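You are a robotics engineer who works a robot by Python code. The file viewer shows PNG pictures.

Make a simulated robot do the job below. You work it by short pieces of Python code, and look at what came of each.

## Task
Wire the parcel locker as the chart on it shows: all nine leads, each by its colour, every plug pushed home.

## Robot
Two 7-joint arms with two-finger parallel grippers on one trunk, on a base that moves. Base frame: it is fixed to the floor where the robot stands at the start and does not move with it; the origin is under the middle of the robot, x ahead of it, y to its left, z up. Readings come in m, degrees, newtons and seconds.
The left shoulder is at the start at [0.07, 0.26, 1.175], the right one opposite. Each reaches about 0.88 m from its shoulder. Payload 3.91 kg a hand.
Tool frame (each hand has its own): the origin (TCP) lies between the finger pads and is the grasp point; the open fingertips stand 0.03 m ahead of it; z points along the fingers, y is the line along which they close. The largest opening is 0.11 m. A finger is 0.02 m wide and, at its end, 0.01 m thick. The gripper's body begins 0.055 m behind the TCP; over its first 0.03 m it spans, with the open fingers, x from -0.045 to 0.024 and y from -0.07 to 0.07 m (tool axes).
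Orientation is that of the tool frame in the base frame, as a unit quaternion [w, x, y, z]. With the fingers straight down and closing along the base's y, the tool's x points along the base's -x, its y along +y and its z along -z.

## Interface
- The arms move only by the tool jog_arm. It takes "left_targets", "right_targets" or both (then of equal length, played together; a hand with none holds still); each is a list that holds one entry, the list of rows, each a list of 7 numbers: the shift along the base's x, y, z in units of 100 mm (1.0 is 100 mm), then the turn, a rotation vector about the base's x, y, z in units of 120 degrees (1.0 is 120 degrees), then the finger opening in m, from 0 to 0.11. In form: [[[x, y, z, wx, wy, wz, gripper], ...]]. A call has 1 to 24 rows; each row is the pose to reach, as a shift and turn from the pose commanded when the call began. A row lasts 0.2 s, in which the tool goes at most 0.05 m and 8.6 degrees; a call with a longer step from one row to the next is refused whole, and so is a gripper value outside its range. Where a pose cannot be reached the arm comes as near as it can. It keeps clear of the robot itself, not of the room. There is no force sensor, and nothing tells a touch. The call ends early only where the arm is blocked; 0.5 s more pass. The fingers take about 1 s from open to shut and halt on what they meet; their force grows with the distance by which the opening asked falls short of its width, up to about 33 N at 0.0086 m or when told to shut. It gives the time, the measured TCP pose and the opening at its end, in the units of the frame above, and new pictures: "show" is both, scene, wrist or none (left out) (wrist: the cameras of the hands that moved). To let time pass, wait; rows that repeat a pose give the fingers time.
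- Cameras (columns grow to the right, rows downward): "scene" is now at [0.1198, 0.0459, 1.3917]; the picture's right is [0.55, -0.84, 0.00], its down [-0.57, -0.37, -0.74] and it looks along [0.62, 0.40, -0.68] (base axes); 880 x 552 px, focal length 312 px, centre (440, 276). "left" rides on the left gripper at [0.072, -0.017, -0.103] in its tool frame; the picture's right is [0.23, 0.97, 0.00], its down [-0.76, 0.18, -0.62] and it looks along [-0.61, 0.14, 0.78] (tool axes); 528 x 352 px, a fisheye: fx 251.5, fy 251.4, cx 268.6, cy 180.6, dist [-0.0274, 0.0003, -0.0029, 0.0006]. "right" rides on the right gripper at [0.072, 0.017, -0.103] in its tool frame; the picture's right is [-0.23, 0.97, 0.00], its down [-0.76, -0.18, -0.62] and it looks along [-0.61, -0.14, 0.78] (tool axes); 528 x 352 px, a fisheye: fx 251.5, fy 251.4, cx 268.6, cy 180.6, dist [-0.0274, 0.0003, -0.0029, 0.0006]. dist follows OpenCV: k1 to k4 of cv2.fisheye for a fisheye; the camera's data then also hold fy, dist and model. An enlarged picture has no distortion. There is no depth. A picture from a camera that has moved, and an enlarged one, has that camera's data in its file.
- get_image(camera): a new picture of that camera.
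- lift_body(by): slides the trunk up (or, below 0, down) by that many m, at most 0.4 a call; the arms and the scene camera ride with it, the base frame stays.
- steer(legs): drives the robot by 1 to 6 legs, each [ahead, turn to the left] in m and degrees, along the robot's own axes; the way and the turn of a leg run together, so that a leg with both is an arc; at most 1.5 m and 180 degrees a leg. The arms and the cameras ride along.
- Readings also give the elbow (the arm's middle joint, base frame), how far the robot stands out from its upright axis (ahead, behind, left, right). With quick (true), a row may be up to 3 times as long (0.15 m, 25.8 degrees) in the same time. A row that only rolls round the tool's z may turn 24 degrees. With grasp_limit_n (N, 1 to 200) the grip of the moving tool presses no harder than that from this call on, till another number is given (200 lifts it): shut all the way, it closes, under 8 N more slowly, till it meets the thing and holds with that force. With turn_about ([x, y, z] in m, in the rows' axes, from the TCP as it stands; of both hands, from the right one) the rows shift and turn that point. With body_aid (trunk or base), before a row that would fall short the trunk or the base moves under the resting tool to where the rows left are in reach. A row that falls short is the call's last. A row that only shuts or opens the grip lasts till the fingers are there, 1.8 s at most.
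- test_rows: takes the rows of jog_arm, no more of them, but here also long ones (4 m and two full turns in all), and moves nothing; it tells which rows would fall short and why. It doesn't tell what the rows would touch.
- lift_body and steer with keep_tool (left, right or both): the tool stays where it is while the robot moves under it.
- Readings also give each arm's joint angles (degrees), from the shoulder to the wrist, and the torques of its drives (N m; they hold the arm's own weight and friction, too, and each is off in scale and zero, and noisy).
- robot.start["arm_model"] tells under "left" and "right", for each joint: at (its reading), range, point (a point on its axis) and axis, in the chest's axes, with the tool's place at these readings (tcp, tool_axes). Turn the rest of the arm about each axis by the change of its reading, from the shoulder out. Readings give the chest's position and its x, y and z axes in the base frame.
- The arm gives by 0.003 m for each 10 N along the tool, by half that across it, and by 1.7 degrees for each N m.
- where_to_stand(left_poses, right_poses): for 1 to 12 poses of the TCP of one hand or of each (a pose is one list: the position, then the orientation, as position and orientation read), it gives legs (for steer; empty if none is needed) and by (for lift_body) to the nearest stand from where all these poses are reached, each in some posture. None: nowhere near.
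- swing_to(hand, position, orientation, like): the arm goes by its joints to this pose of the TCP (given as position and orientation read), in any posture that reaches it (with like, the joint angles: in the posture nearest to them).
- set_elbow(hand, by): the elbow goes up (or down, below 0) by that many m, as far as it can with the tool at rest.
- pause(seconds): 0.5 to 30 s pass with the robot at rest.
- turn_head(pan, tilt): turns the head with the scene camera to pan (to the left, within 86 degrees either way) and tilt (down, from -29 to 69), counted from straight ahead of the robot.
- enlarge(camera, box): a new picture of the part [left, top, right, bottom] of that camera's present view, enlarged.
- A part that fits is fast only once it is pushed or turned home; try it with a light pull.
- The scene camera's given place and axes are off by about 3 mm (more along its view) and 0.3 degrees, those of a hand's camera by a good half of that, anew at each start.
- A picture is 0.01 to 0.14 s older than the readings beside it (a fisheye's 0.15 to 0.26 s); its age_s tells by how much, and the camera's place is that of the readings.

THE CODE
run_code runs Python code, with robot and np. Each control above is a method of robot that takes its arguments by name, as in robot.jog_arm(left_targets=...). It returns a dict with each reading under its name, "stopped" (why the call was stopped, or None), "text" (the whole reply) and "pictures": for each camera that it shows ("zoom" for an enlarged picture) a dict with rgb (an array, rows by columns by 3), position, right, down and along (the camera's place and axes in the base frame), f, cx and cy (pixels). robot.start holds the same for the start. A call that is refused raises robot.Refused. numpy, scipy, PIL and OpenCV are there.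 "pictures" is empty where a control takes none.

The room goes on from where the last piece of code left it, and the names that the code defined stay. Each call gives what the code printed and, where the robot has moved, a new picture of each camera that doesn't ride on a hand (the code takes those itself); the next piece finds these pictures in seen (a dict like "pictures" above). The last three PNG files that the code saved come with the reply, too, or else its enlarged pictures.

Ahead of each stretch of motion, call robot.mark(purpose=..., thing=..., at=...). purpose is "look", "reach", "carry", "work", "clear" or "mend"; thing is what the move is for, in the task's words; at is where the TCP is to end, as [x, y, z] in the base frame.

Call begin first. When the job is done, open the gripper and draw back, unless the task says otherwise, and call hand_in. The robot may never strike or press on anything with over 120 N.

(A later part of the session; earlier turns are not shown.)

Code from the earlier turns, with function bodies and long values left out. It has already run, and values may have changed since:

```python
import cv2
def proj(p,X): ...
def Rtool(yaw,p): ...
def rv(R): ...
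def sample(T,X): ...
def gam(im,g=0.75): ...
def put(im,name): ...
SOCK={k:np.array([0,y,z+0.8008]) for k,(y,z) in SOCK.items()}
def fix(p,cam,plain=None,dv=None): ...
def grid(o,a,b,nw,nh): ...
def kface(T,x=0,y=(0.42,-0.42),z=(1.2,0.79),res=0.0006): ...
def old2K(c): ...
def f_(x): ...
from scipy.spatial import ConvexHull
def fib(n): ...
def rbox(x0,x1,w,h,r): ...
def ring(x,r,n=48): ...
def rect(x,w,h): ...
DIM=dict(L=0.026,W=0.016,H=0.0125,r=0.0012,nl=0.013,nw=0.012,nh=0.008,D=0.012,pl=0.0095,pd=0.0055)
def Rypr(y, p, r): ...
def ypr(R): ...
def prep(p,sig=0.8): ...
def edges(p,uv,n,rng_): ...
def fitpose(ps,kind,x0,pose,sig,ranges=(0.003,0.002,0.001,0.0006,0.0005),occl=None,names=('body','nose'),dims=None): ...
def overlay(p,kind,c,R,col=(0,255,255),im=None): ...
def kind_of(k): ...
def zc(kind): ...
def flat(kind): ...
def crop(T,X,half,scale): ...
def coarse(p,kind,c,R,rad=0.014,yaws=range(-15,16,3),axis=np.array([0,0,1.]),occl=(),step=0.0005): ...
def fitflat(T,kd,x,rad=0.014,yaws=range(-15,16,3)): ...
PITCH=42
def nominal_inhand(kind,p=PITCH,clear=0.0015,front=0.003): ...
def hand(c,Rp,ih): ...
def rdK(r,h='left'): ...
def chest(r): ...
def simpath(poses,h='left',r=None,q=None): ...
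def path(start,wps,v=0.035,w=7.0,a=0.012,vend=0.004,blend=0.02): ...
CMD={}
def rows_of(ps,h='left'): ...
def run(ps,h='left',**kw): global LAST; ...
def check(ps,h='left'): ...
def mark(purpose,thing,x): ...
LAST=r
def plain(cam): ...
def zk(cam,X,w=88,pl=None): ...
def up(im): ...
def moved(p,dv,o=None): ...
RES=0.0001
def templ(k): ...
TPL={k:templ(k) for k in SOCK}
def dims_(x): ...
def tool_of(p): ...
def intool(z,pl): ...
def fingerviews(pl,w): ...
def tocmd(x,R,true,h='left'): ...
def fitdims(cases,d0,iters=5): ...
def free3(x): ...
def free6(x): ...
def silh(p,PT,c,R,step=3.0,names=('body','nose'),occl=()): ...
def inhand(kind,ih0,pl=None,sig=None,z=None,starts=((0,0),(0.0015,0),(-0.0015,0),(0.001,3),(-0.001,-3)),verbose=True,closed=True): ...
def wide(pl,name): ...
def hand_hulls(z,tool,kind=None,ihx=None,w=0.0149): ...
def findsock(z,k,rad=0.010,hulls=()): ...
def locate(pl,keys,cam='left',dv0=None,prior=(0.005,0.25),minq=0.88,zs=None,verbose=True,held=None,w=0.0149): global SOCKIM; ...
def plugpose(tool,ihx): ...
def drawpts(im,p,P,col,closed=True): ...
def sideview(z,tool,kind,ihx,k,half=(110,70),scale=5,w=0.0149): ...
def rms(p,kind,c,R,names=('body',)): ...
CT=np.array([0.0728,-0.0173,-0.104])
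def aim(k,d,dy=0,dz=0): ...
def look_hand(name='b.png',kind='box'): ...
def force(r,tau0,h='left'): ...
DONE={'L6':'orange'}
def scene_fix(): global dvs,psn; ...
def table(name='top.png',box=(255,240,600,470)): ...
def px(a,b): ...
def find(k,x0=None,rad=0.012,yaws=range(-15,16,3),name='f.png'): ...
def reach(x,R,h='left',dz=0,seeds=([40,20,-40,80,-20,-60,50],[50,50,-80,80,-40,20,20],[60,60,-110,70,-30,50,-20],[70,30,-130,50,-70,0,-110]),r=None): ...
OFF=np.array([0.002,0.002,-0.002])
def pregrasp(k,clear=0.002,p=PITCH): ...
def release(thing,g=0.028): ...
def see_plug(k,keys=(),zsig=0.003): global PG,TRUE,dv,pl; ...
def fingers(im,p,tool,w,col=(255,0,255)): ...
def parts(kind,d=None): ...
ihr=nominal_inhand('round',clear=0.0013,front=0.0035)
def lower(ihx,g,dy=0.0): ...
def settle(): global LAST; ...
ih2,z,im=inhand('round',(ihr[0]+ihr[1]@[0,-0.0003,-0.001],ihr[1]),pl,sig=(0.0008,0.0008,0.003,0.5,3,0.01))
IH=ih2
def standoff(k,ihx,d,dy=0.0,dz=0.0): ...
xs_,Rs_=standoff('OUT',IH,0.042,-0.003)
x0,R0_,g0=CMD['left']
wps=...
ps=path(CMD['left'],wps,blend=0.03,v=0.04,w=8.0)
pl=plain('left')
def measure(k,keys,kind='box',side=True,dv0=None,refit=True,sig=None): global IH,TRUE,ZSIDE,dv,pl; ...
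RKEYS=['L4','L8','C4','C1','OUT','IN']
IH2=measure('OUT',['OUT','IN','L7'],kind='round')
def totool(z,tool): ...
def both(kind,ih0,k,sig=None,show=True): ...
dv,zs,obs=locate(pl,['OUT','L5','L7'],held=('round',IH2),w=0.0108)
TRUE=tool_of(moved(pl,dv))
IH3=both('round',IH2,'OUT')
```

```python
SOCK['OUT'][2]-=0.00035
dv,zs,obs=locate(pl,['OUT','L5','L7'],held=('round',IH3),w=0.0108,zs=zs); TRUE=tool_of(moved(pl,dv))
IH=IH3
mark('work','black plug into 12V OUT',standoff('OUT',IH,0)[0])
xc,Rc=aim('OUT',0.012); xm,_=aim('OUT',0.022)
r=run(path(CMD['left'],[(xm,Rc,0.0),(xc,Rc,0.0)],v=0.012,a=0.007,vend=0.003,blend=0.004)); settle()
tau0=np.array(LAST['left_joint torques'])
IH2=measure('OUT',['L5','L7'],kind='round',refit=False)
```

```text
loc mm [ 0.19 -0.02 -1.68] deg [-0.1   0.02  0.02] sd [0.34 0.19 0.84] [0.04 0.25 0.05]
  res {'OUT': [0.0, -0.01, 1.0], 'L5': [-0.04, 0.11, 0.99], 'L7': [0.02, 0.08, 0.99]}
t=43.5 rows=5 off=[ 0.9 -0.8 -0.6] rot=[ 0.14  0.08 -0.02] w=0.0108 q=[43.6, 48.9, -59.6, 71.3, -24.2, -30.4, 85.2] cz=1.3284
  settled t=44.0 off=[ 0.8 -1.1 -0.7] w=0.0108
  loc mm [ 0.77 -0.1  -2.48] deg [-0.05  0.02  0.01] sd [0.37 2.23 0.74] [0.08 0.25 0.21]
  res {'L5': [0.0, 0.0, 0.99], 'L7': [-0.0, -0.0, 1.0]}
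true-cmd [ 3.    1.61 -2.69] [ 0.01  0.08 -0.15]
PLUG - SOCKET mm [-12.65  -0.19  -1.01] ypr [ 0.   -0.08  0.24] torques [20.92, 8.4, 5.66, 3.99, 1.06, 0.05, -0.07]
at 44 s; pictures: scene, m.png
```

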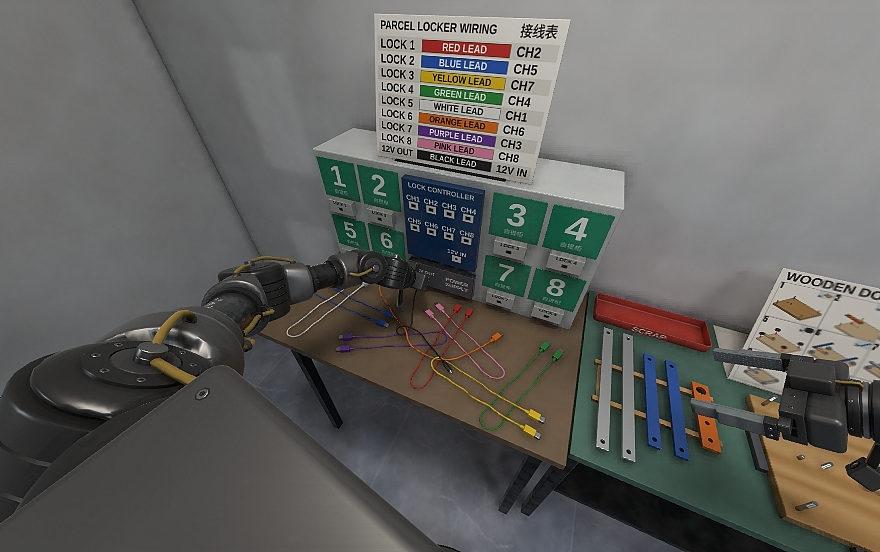

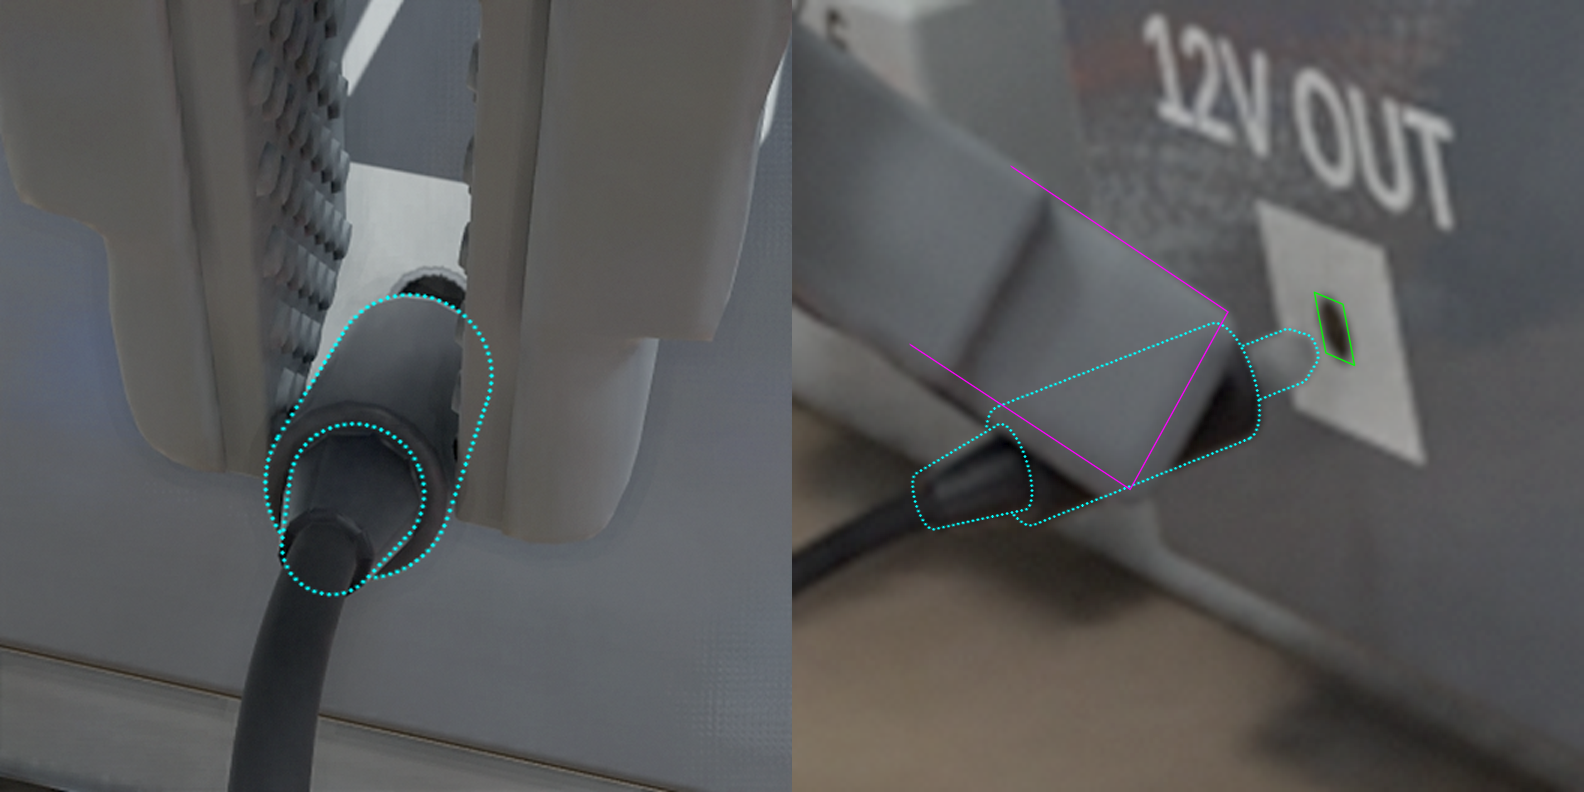

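```python
import inspect
def findsock(z,k,rad=0.010,hulls=(),minvis=0.22,minvar=0.012):
    t=TPL[k]; m=int(rad/RES); hw=t.shape[1]//2+m; hh=t.shape[0]//2+m; c=SOCK[k]
    G=grid([0,c[1]+hw*RES,c[2]+hh*RES],[0,-RES,0],[0,0,-RES],2*hw+1,2*hh+1)
    im=sample([z],G); g=im.astype(np.float32).mean(2); M=(im.sum(2)>0)
    uv=proj(z,G)
    for h in hulls: M&=(uv@h.equations[:,:2].T+h.equations[:,2]).max(-1)>2
    M=M.astype(np.float32); g=(g-g.mean())/50; cc=lambda a,b:cv2.matchTemplate(a,b,cv2.TM_CCORR); one=np.ones_like(t)
    n=np.maximum(cc(M,one),1); sg=cc(g*M,one); st=cc(M,t)
    vt=cc(M,t*t)-st*st/n; vg=cc(g*g*M,one)-sg*sg/n
    R=(cc(g*M,t)-sg*st/n)/np.sqrt(np.maximum(vt*vg,1e-6)); R[(n<minvis*t.size)|(vt<minvar*t.size)]=0
    _,mx,_,(x,y)=cv2.minMaxLoc(R)
    if not(0<x<R.shape[1]-1 and 0<y<R.shape[0]-1): return c,0,im
    dx=x-m+(R[y,x-1]-R[y,x+1])/(2*(R[y,x-1]+R[y,x+1]-2*R[y,x])); dy=y-m+(R[y-1,x]-R[y+1,x])/(2*(R[y-1,x]+R[y+1,x]-2*R[y,x]))
    vis=gam(im).copy(); vis[M==0]//=2; a,b=(65,45) if k[0] in 'LC' else (32,32)
    cv2.rectangle(vis,(int(hw+dx-a),int(hh+dy-b)),(int(hw+dx+a),int(hh+dy+b)),(0,255,255),1)
    return c+np.array([0,-dx,-dy])*RES,mx,vis
def hand_hulls(z,tool,kind=None,ihx=None,w=0.0149):
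    x,R=tool; o=[]
    for s in (1,-1):
        pts=np.array([[a*0.0102,s*(w/2+b),c] for a in(-1,1) for b in(-0.0003,0.02) for c in(-0.05,0.030)])
        o.append(ConvexHull(proj(z,x+pts@R.T)))
    if kind:
        for v in parts(kind).values(): o.append(ConvexHull(proj(z,x+(ihx[0]+v@ihx[1].T)@R.T)))
    return o
def near_check(k,kind):
    """what is left in sight of the socket itself, against the present estimate"""
    global TRUE
    z=moved(zk('left',SOCK[k]-dv[:3],88,pl),dv)
    X,mx,im=findsock(z,k,rad=0.004,hulls=hand_hulls(z,TRUE,kind,IH,LAST['left_gripper_width']),minvis=0.06,minvar=0.002)
    d=X-SOCK[k]; print('  socket seen at',(d*1000).round(2),'match',round(mx,2)); put(cv2.resize(im,None,fx=2.5,fy=2.5),'n.png')
    return d,mx
d,mx=near_check('OUT','round')
```

```text
socket seen at [ 0.    0.24 -0.07] match 0.98
at 44 s; pictures: n.png
```

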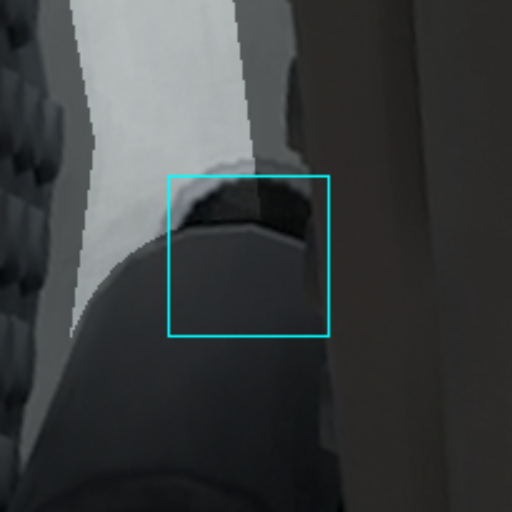

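```python
def slide(k,d,to,start):
    x1,R1_=aim(k,start,d[1],d[2]); x2,_=aim(k,-to,d[1],d[2]); n=int(np.ceil((start+to)/0.0032))
    return run([(x1,R1_,0.0)]+[(x1+(x2-x1)*(i+1)/n,R1_,0.0) for i in range(n)])
r=slide('OUT',d,0.001,0.0115); settle(); print('push N',force(LAST,tau0))
IH2=measure('OUT',['L5','L7'],kind='round',refit=False)
```

```text
t=45.3 rows=5 off=[-5.7 -0.5 -1.1] rot=[-0.02  0.46 -0.19] w=0.0107 q=[44.8, 47.6, -59.2, 68.0, -25.2, -28.6, 84.2] cz=1.33
  settled t=45.8 off=[-5.5 -0.5 -1.1] w=0.0107
push N [ 8.2  0.5 -1.8]
  loc mm [ 0.38 -0.05 -2.09] deg [-0.11  0.01  0.04] sd [0.37 2.26 0.7 ] [0.08 0.25 0.21]
  res {'L5': [-0.0, 0.0, 0.99], 'L7': [-0.01, -0.01, 0.99]}
true-cmd [-2.18  1.21 -2.86] [-0.09  0.42 -0.28]
PLUG - SOCKET mm [-4.33 -0.27 -0.42] ypr [-0.13 -0.34 -0.1 ] torques [25.63, 7.96, 6.85, 3.1, 2.21, -0.02, 0.02]
at 46 s; pictures: scene, m.png
```

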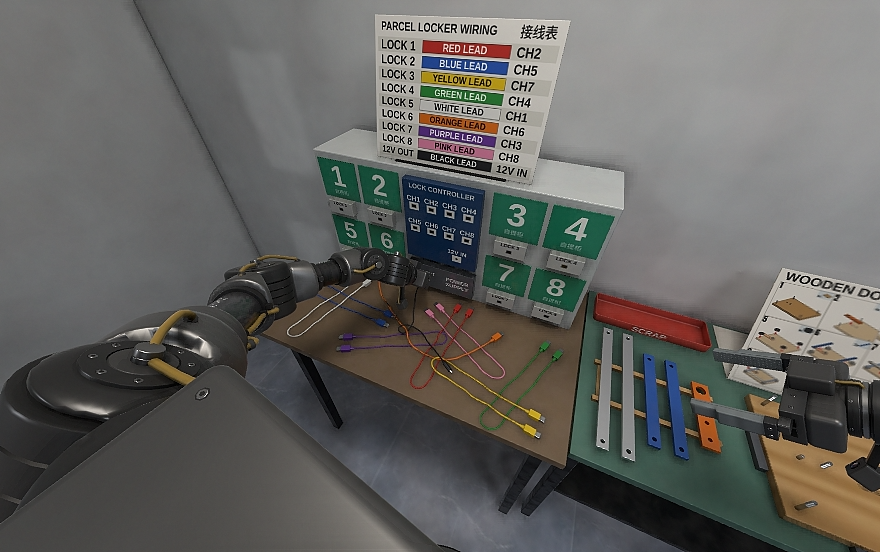

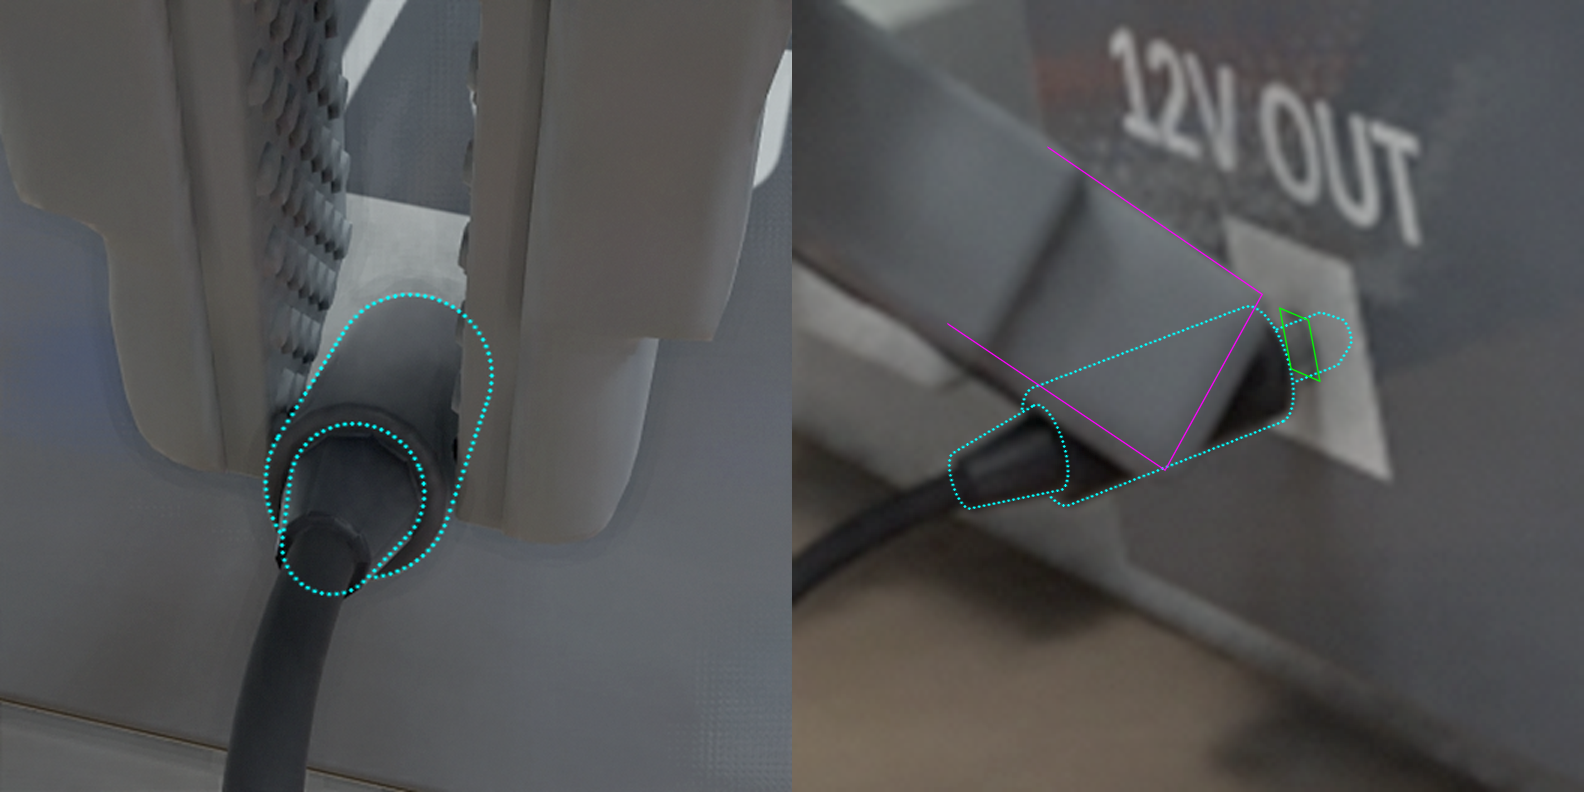

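```python
def push(total,step=0.003):
    x0,R0_,_=CMD['left']; n=max(1,int(np.ceil(abs(total)/step)))
    run([(x0+[total*(i+1)/n,0,0],R0_,0.0) for i in range(n)]); settle(); print('push N',force(LAST,tau0))
push(0.009)
IH2=measure('OUT',['L5','L7'],kind='round',refit=False)
```

```text
t=46.7 rows=3 off=[-9.5  0.2  0.2] rot=[ 0.09  0.96 -0.05] w=0.0107 q=[45.8, 46.5, -59.1, 65.5, -26.3, -27.8, 83.7] cz=1.3298
  settled t=47.2 off=[-9.5  0.2  0.3] w=0.0107
push N [13.9  0.5 -1. ]
  loc mm [ 1.22 -0.23 -2.97] deg [-0.06  0.02  0.01] sd [0.37 2.28 0.68] [0.09 0.25 0.21]
  res {'L5': [0.0, 0.0, 0.99], 'L7': [-0.0, -0.0, 1.0]}
true-cmd [-6.32  0.75 -2.57] [ 0.    0.99 -0.24]
PLUG - SOCKET mm [ 0.29 -0.66 -0.42] ypr [-0.09 -0.91 -0.  ] torques [30.42, 7.65, 8.29, 3.03, 3.44, 0.12, -0.04]
at 47 s; pictures: scene, m.png
```

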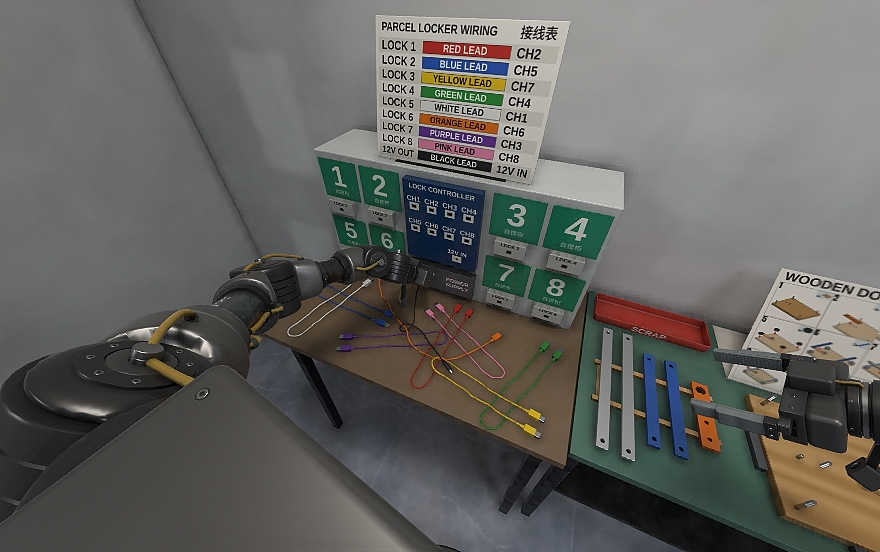

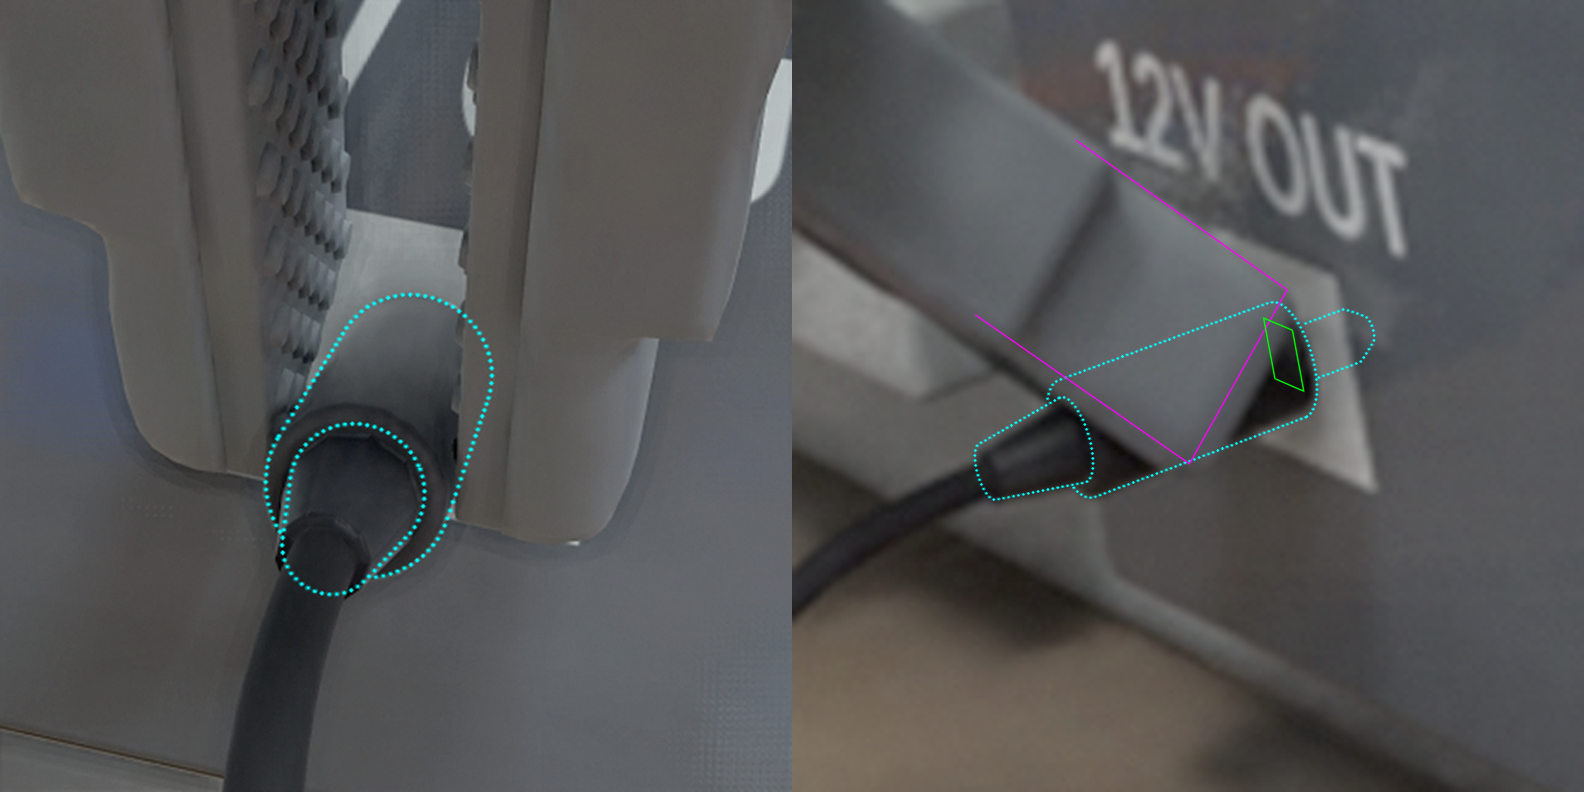

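```python
push(-0.0128,0.0045)
IH2=measure('OUT',['L5','L7'],kind='round',refit=False)
DONE['OUT']='black'; TT=table()
```

```text
t=48.3 rows=3 off=[2.5 0.4 0. ] rot=[-0.06 -0.16  0.06] w=0.0107 q=[45.4, 47.9, -61.0, 68.2, -23.7, -28.5, 85.2] cz=1.3294
  settled t=48.8 off=[2.5 0.5 0. ] w=0.0107
push N [-0.8 -1.2 -2.3]
  loc mm [ 0.84 -0.33 -3.2 ] deg [-0.03  0.02 -0.  ] sd [0.36 2.28 0.68] [0.08 0.25 0.21]
  res {'L5': [0.0, 0.0, 0.99], 'L7': [-0.0, 0.0, 0.99]}
true-cmd [ 5.8   1.56 -3.27] [-0.18 -0.27 -0.04]
PLUG - SOCKET mm [ 0.14  0.18 -0.47] ypr [ 0.11  0.35 -0.19] torques [19.54, 7.0, 4.53, 4.23, 0.42, 0.23, -0.06]
at 49 s; pictures: scene, m.png, top.png
```

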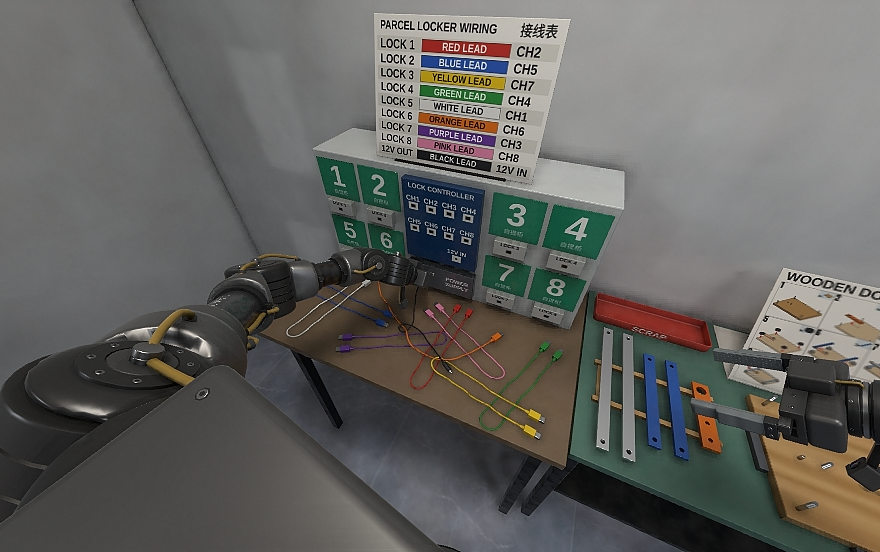

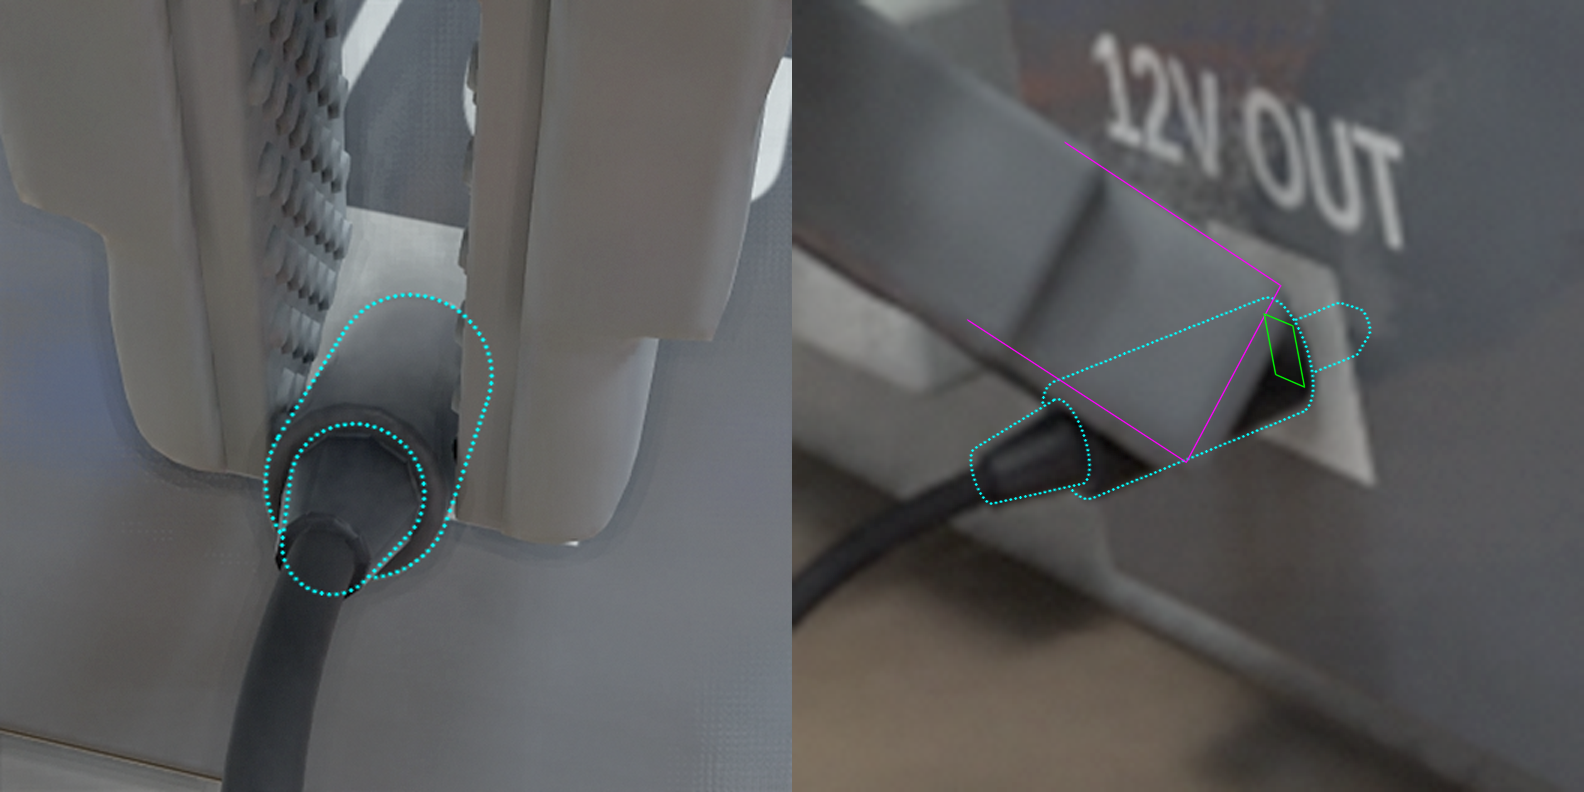

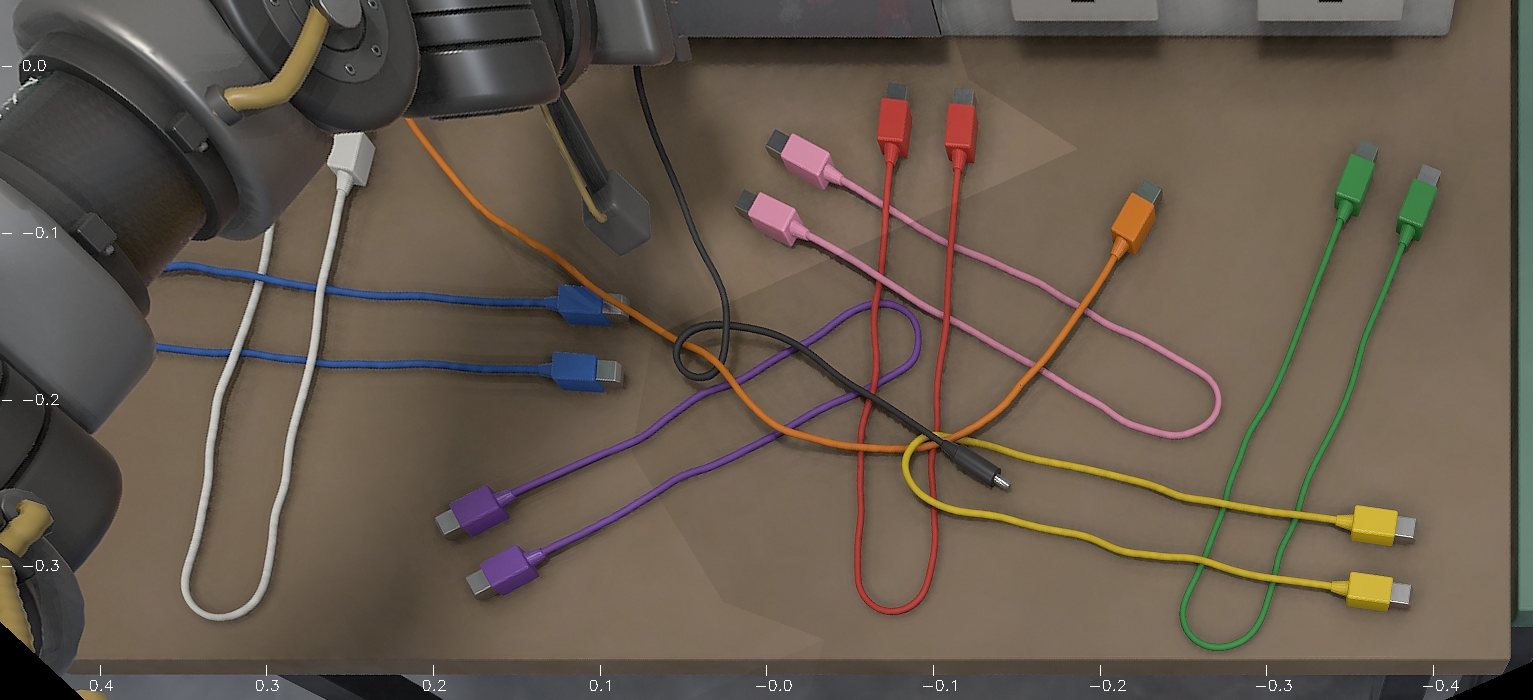

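```python
OFF=np.array([0.003,0.002,-0.002])
find('orange1',rad=0.006,yaws=range(-6,7,3))
def goto_plug(k,via,g=0.030,thing=None,dry=False,clear=0.002,p=PITCH,up_=(-0.025,0,0.045),g0=0.028,**kw):
    xp,Rp,xg=pregrasp(k,clear,p); x0,R0_,_=CMD['left']
    wps=[(x0+up_,R0_,g0)]+[(np.array(x,float),Rtool(yw,p),g) for x,yw in via]+[(xp,Rp,g)]
    ps=path((x0,R0_,g0),wps,**{**dict(blend=0.03,v=0.04,w=8.0),**kw}); check(ps)
    if dry:
        for x,R,g_ in ps: print(x,round(ypr(R@Rtool(0,p).T)[0]),'cam',(x+R@CT).round(3))
        return ps
    mark('reach',thing or k[:-1]+' lead',xg); run(ps); settle()
release('black lead at 12V OUT',0.026)
goto_plug('orange1',[((-0.11,-0.06,0.935),-15),((-0.125,-0.19,0.90),-29)],g0=0.026)
zg=see_plug('orange1',keys=('L7','L8'))
```

```text
orange1 [ -0.0829  -0.2263 -30.0276] 0.82
t=49.3 rows=1 off=[ 0.8 -0.3 -0.4] rot=[-0.06 -0.16  0.06] w=0.0257 q=[45.2, 48.0, -61.0, 68.5, -23.6, -28.6, 85.3] cz=1.3292
rows 13 max err 0.0001 min margin 48 end q [ 38.  32. -58.  82. -27. -37.  67.]
every row is in reach
t=52.3 rows=13 off=[-0.3 -0.  -0.1] rot=[ 0.18  0.14 -0.09] w=0.0294 q=[44.2, 34.1, -68.9, 82.0, -23.8, -35.1, 74.6] cz=1.3305
  settled t=52.8 off=[-0.4  0.1  0. ] w=0.0294
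  skip L7 0
  skip L8 0
  loc mm [0. 0. 0.] deg [0. 0. 0.] sd [5. 5. 5.] [0.25 0.25 0.25]
  res {}
orange1 [ -0.0826  -0.2266   0.8058 -29.8703] q 0.99 sd [0.0003 0.0001 0.0002] scene [ -0.0829  -0.2263 -30.0276] | free [ -0.0825  -0.2266   0.8058 -29.9313   0.2204  -0.3163] 0.98
at 53 s; pictures: scene, f.png, g.png
```

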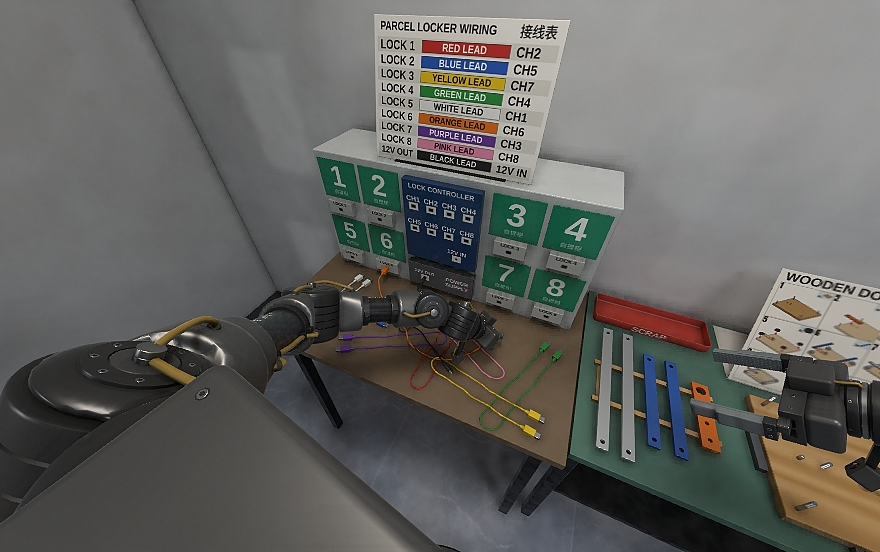

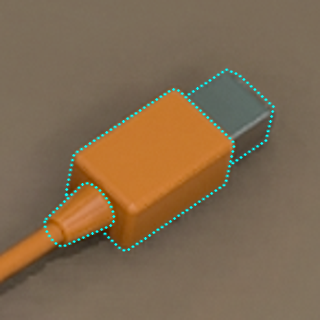

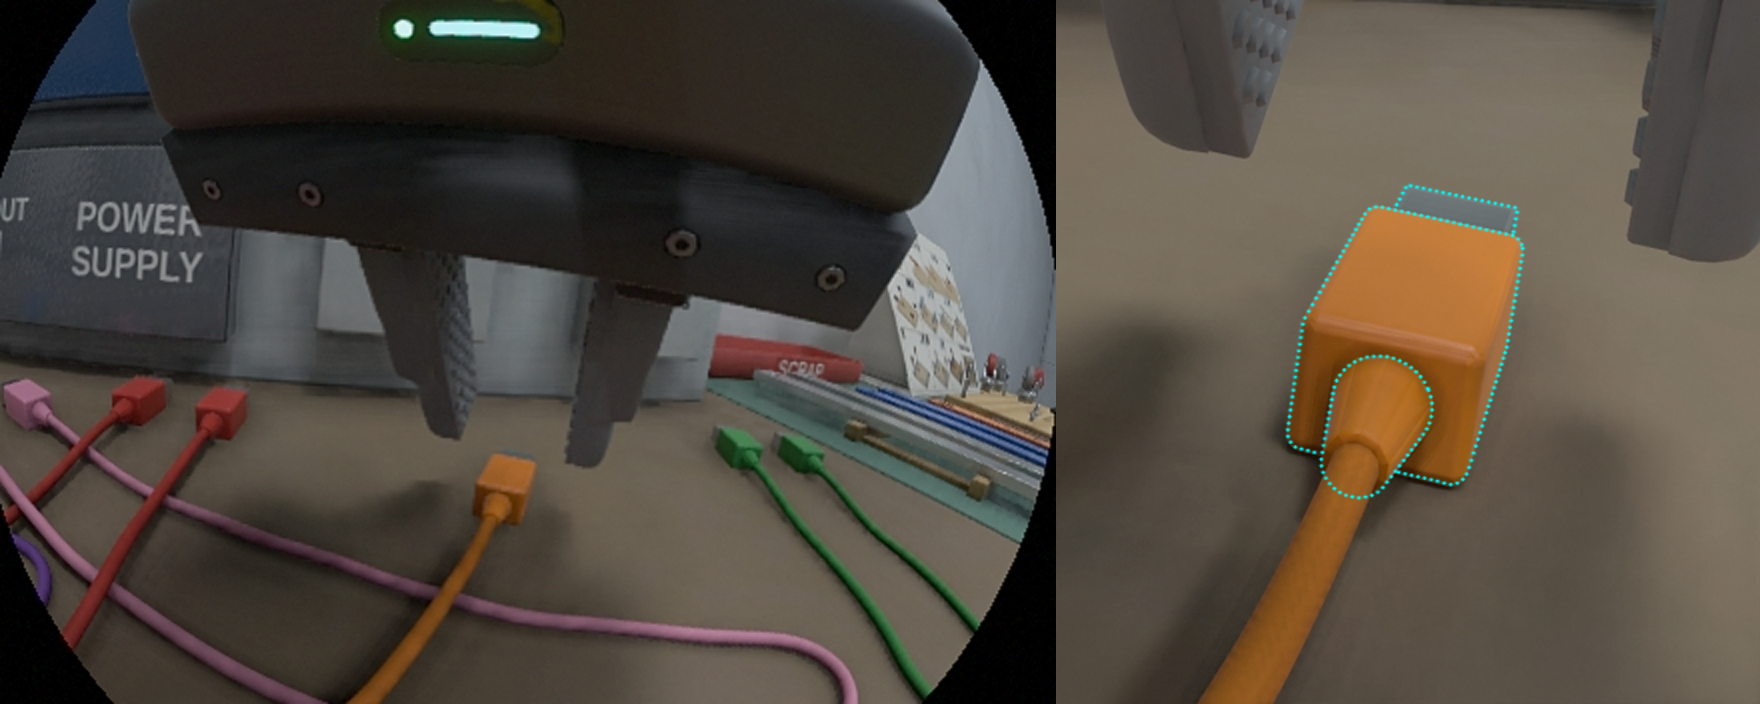

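```python
def grasp(g=0.030,clear=0.0015,front=0.0035,kind='box',p=PITCH,dy=0.0,tol=(0.002,0.004,0.002)):
    global IH,pl
    ih0=nominal_inhand(kind,p=p,clear=clear,front=front)
    lower(ih0,g,dy); settle()
    pl=plain('left'); ih1,z,im=inhand(kind,ih0,pl,closed=False,starts=((0,0),(0.0015,0),(-0.0015,0)))
    d=ih0[1].T@(ih1[0]-ih0[0])
    if (np.abs(d)>tol).any(): put(im,'h.png'); print('NOT CLOSED'); return False
    x0,R0_,_=CMD['left']; run([(x0,R0_,0.0)]); settle()
    pl=plain('left'); IH,z,im2=inhand(kind,(ih0[0]+ih0[1]@[d[0],-0.0003,d[2]],ih0[1]),pl,sig=(0.0004,0.0008,0.002,0.4,2,0.4),starts=((0,0),(0.001,0)))
    put(np.hstack([im,im2]),'h.png'); return 0.0138<LAST['left_gripper_width']<0.0158 if kind=='box' else True
def carry(k,via,thing,lift=(0,0,0.05),d=0.046,dy=-0.003,dry=False,p=PITCH,**kw):
    xs_,Rs_=standoff(k,IH,d,dy); x0,R0_,_=CMD['left']
    wps=[(x0+lift,R0_,0.0)]+[(np.array(x,float),Rtool(yw,p),0.0) for x,yw in via]+[(xs_,Rs_,0.0)]
    ps=path(CMD['left'],wps,**{**dict(blend=0.03,v=0.04,w=8.0),**kw}); check(ps)
    if dry:
        for x,R,g_ in ps: print(x,round(ypr(R@IH[1])[0]),'cam',(x+R@CT).round(3))
        return ps
    mark('carry',thing,standoff(k,IH,0)[0]); run(ps); settle(); wide(plain('left'),'a.png')
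ok=grasp(); print(ok)
if ok:
    carry('C6',[((-0.13,-0.10,1.00),-15),((-0.105,0.0,1.06),-2)],'orange lead to CH6')
    RKEYS=['L4','L8','C4','L3','IN','L7']
    IH2=measure('C6',['C6','C5','C7','C8','L2','L3','IN'])
```

```text
move mm [  8.5  -2.7 -24.2] [-0.3 -0.1  0.3]
t=54.0 rows=4 off=[0.7 1.6 0.8] rot=[0.03 0.04 0.08] w=0.0294 q=[43.2, 31.7, -69.6, 75.8, -20.1, -31.7, 71.6] cz=1.3305
  settled t=54.5 off=[0.7 1.6 0.9] w=0.0294
  in hand: d mm [-0.27 -1.41  0.19] ypr [-0.05 -0.61  0.07] q 0.99 sd [0.52 0.06 0.16] [0.22 0.22 0.37] others [0.97, 0.71, 0.68]
t=55.5 rows=1 off=[0.8 1.6 0.9] rot=[0.13 0.   0.12] w=0.0152 q=[43.3, 31.7, -69.6, 75.8, -20.1, -31.8, 71.6] cz=1.3305
  settled t=56.0 off=[0.8 1.6 0.9] w=0.0152
  in hand: d mm [-0.04  0.05 -0.  ] ypr [ 0.55 -0.66 -0.4 ] q 0.96 sd [0.34 0.11 0.12] [0.25 0.2  0.31] others [0.93, 0.91]
True
rows 14 max err 0.0001 min margin 30 end q [ 76.  60. -81.  99. -54. -36. 123.]
every row is in reach
t=59.3 rows=14 off=[ 0.9 -0.6  0.7] rot=[-0.07 -0.2  -0.12] w=0.0152 q=[58.2, 56.6, -52.1, 97.5, -63.5, -41.9, 115.9] cz=1.3301
  settled t=59.8 off=[ 0.9 -0.8  0.8] w=0.0152
  in hand: d mm [-0.01  0.02  0.1 ] ypr [-0.1   0.72 -0.13] q 0.98 sd [0.27 0.1  0.09] [0.22 0.18 0.26] others [1.0]
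  skip C5 0.62
  loc mm [ 1.38  0.5  -2.02] deg [-0.03 -0.01 -0.02] sd [0.28 0.27 0.68] [0.04 0.19 0.07]
  res {'C6': [0.01, -0.0, 0.99], 'C7': [-0.08, -0.03, 0.99], 'C8': [-0.04, -0.02, 0.99], 'L2': [-0.05, 0.06, 0.99], 'L3': [0.09, 0.08, 0.99], 'IN': [-0.01, -0.03, 0.99]}
true-cmd [ 3.6   1.11 -2.56] [-0.07 -0.25 -0.16]
PLUG - SOCKET mm [-45.31  -3.99  -0.33] ypr [-0.26  0.97 -0.2 ] torques [21.06, 5.92, 6.4, 2.95, 0.9, -0.34, -0.06]
at 60 s; pictures: scene, h.png, a.png, m.png
```

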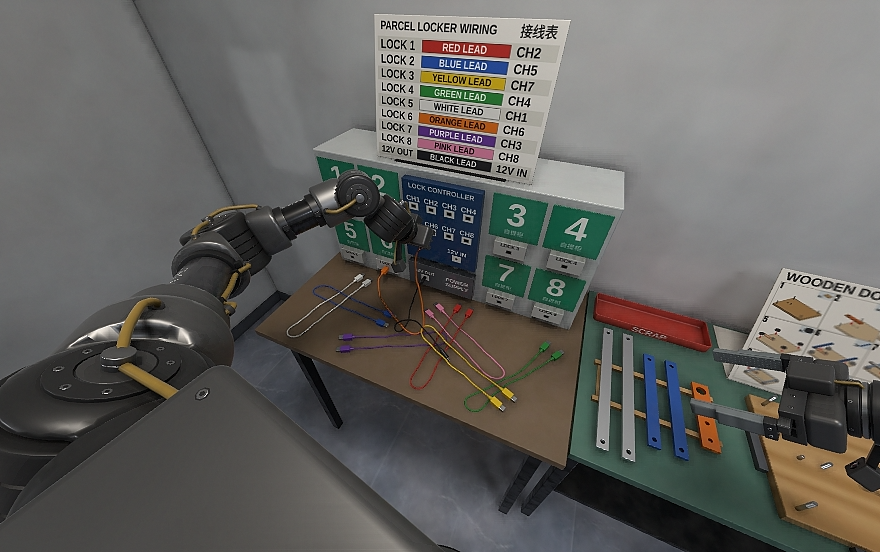

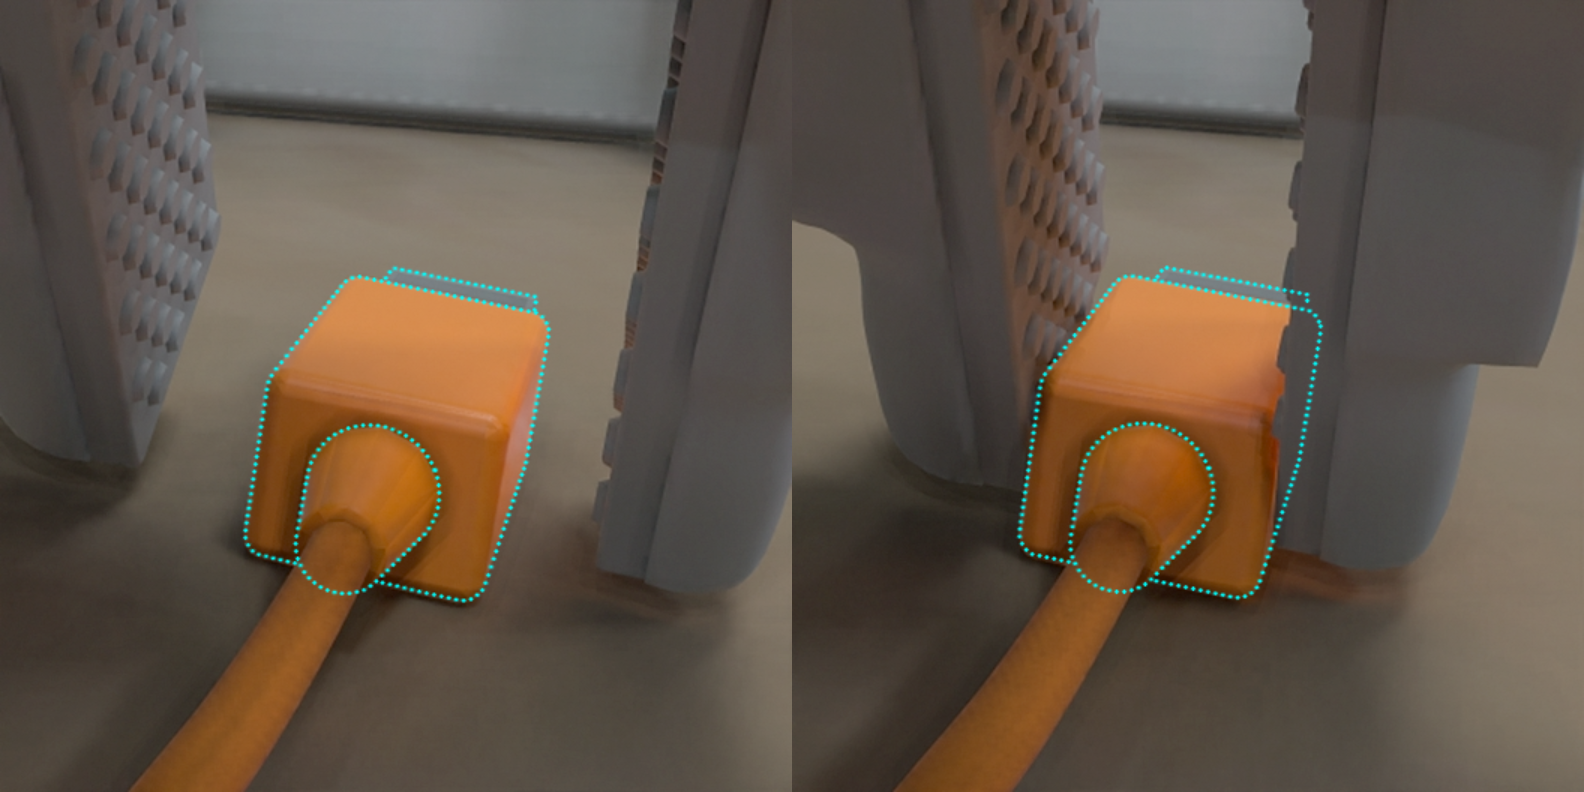

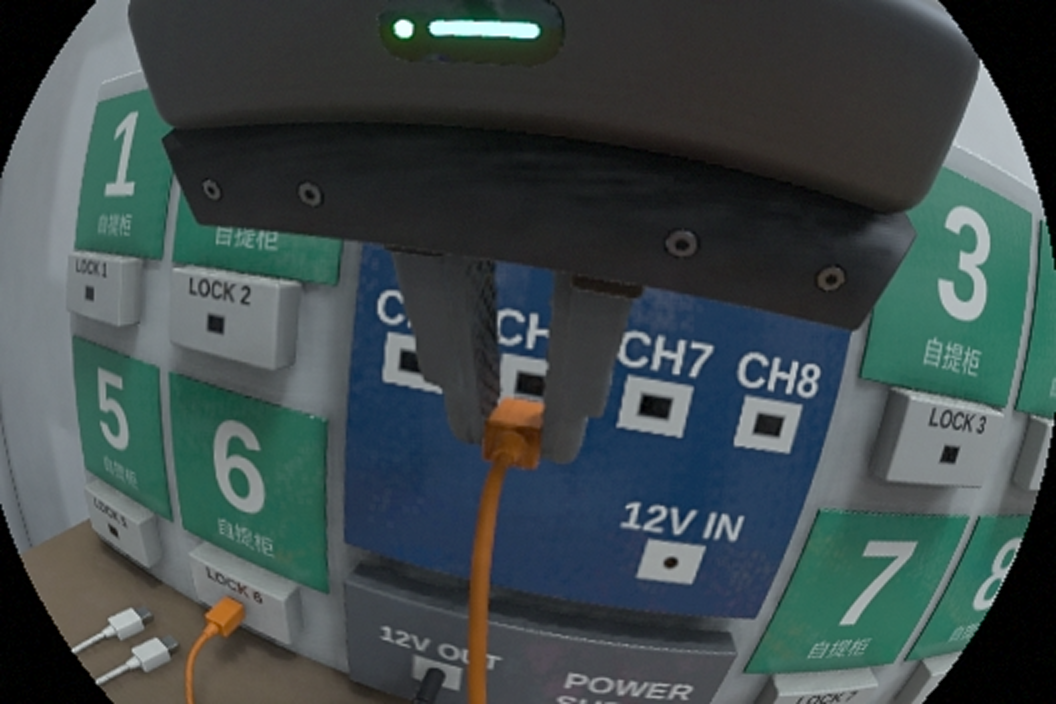

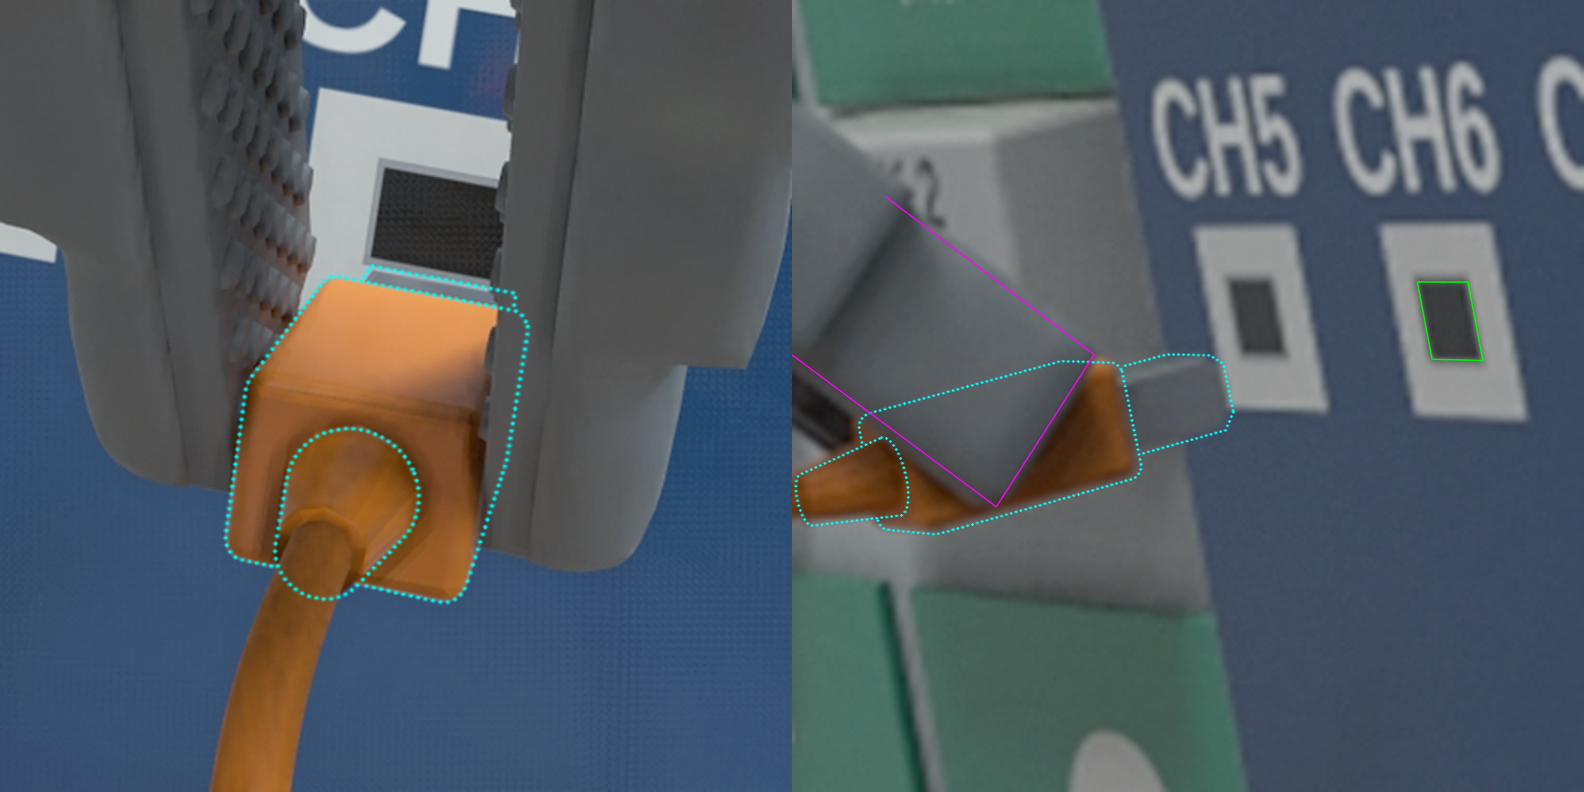

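```python
def approach(k,keys,thing,kind='box',side=True):
    global tau0,DD
    gap=(DIM['nl'] if kind=='box' else DIM['pl'])+0.003
    mark('work',thing,standoff(k,IH,0)[0])
    xc,Rc=aim(k,gap); xm,_=aim(k,gap+0.012)
    run(path(CMD['left'],[(xm,Rc,0.0),(xc,Rc,0.0)],v=0.012,a=0.007,vend=0.003,blend=0.004)); settle()
    tau0=np.array(LAST['left_joint torques'])
    measure(k,keys,kind=kind,refit=False,side=side)
    d,mx=near_check(k,kind); DD=d if mx>0.9 and np.abs(d).max()<0.0012 else np.zeros(3)
def depth(k): return (plugpose(TRUE,IH)[0]-SOCK[k])[0]
def insert(k,keys,kind='box',over=0.008):
    start=-depth(k)-0.001
    slide(k,DD,over,start); settle(); print('push N',force(LAST,tau0))
    measure(k,keys,kind=kind,refit=False)
def tug(k,keys,kind='box',free=None,amount=0.004):
    lag=(TRUE[0]-CMD['left'][0])[0]-(0.003 if free is None else free)
    push(lag-amount,0.0045); measure(k,keys,kind=kind,refit=False,side=False)
IH=IH2
KEYS=['C7','C8','L2','L3','IN']
approach('C6',KEYS,'orange plug into CH6')
```

```text
t=61.1 rows=5 off=[ 0.2 -1.2 -0.1] rot=[-0.23  0.05  0.09] w=0.0152 q=[60.7, 53.4, -52.2, 89.0, -62.8, -40.1, 110.8] cz=1.3301
  settled t=61.6 off=[ 0.2 -1.1  0.1] w=0.0151
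  loc mm [ 0.33 -0.21 -2.26] deg [-0.06  0.04  0.02] sd [0.27 0.23 0.54] [0.04 0.18 0.06]
  res {'C7': [-0.0, -0.0, 0.99], 'C8': [-0.06, -0.02, 0.99], 'L2': [-0.02, 0.01, 0.99], 'L3': [0.03, 0.04, 0.99], 'IN': [0.06, -0.01, 0.99]}
true-cmd [ 3.12  0.72 -3.01] [-0.3  -0.11  0.02]
PLUG - SOCKET mm [-16.54  -0.39  -0.52] ypr [ 0.18 -0.14 -0.23] torques [22.17, 5.29, 6.34, 2.96, 1.01, -0.34, -0.09]
  socket seen at [ 0.    0.01 -0.04] match 0.99
at 62 s; pictures: scene, m.png, n.png
```

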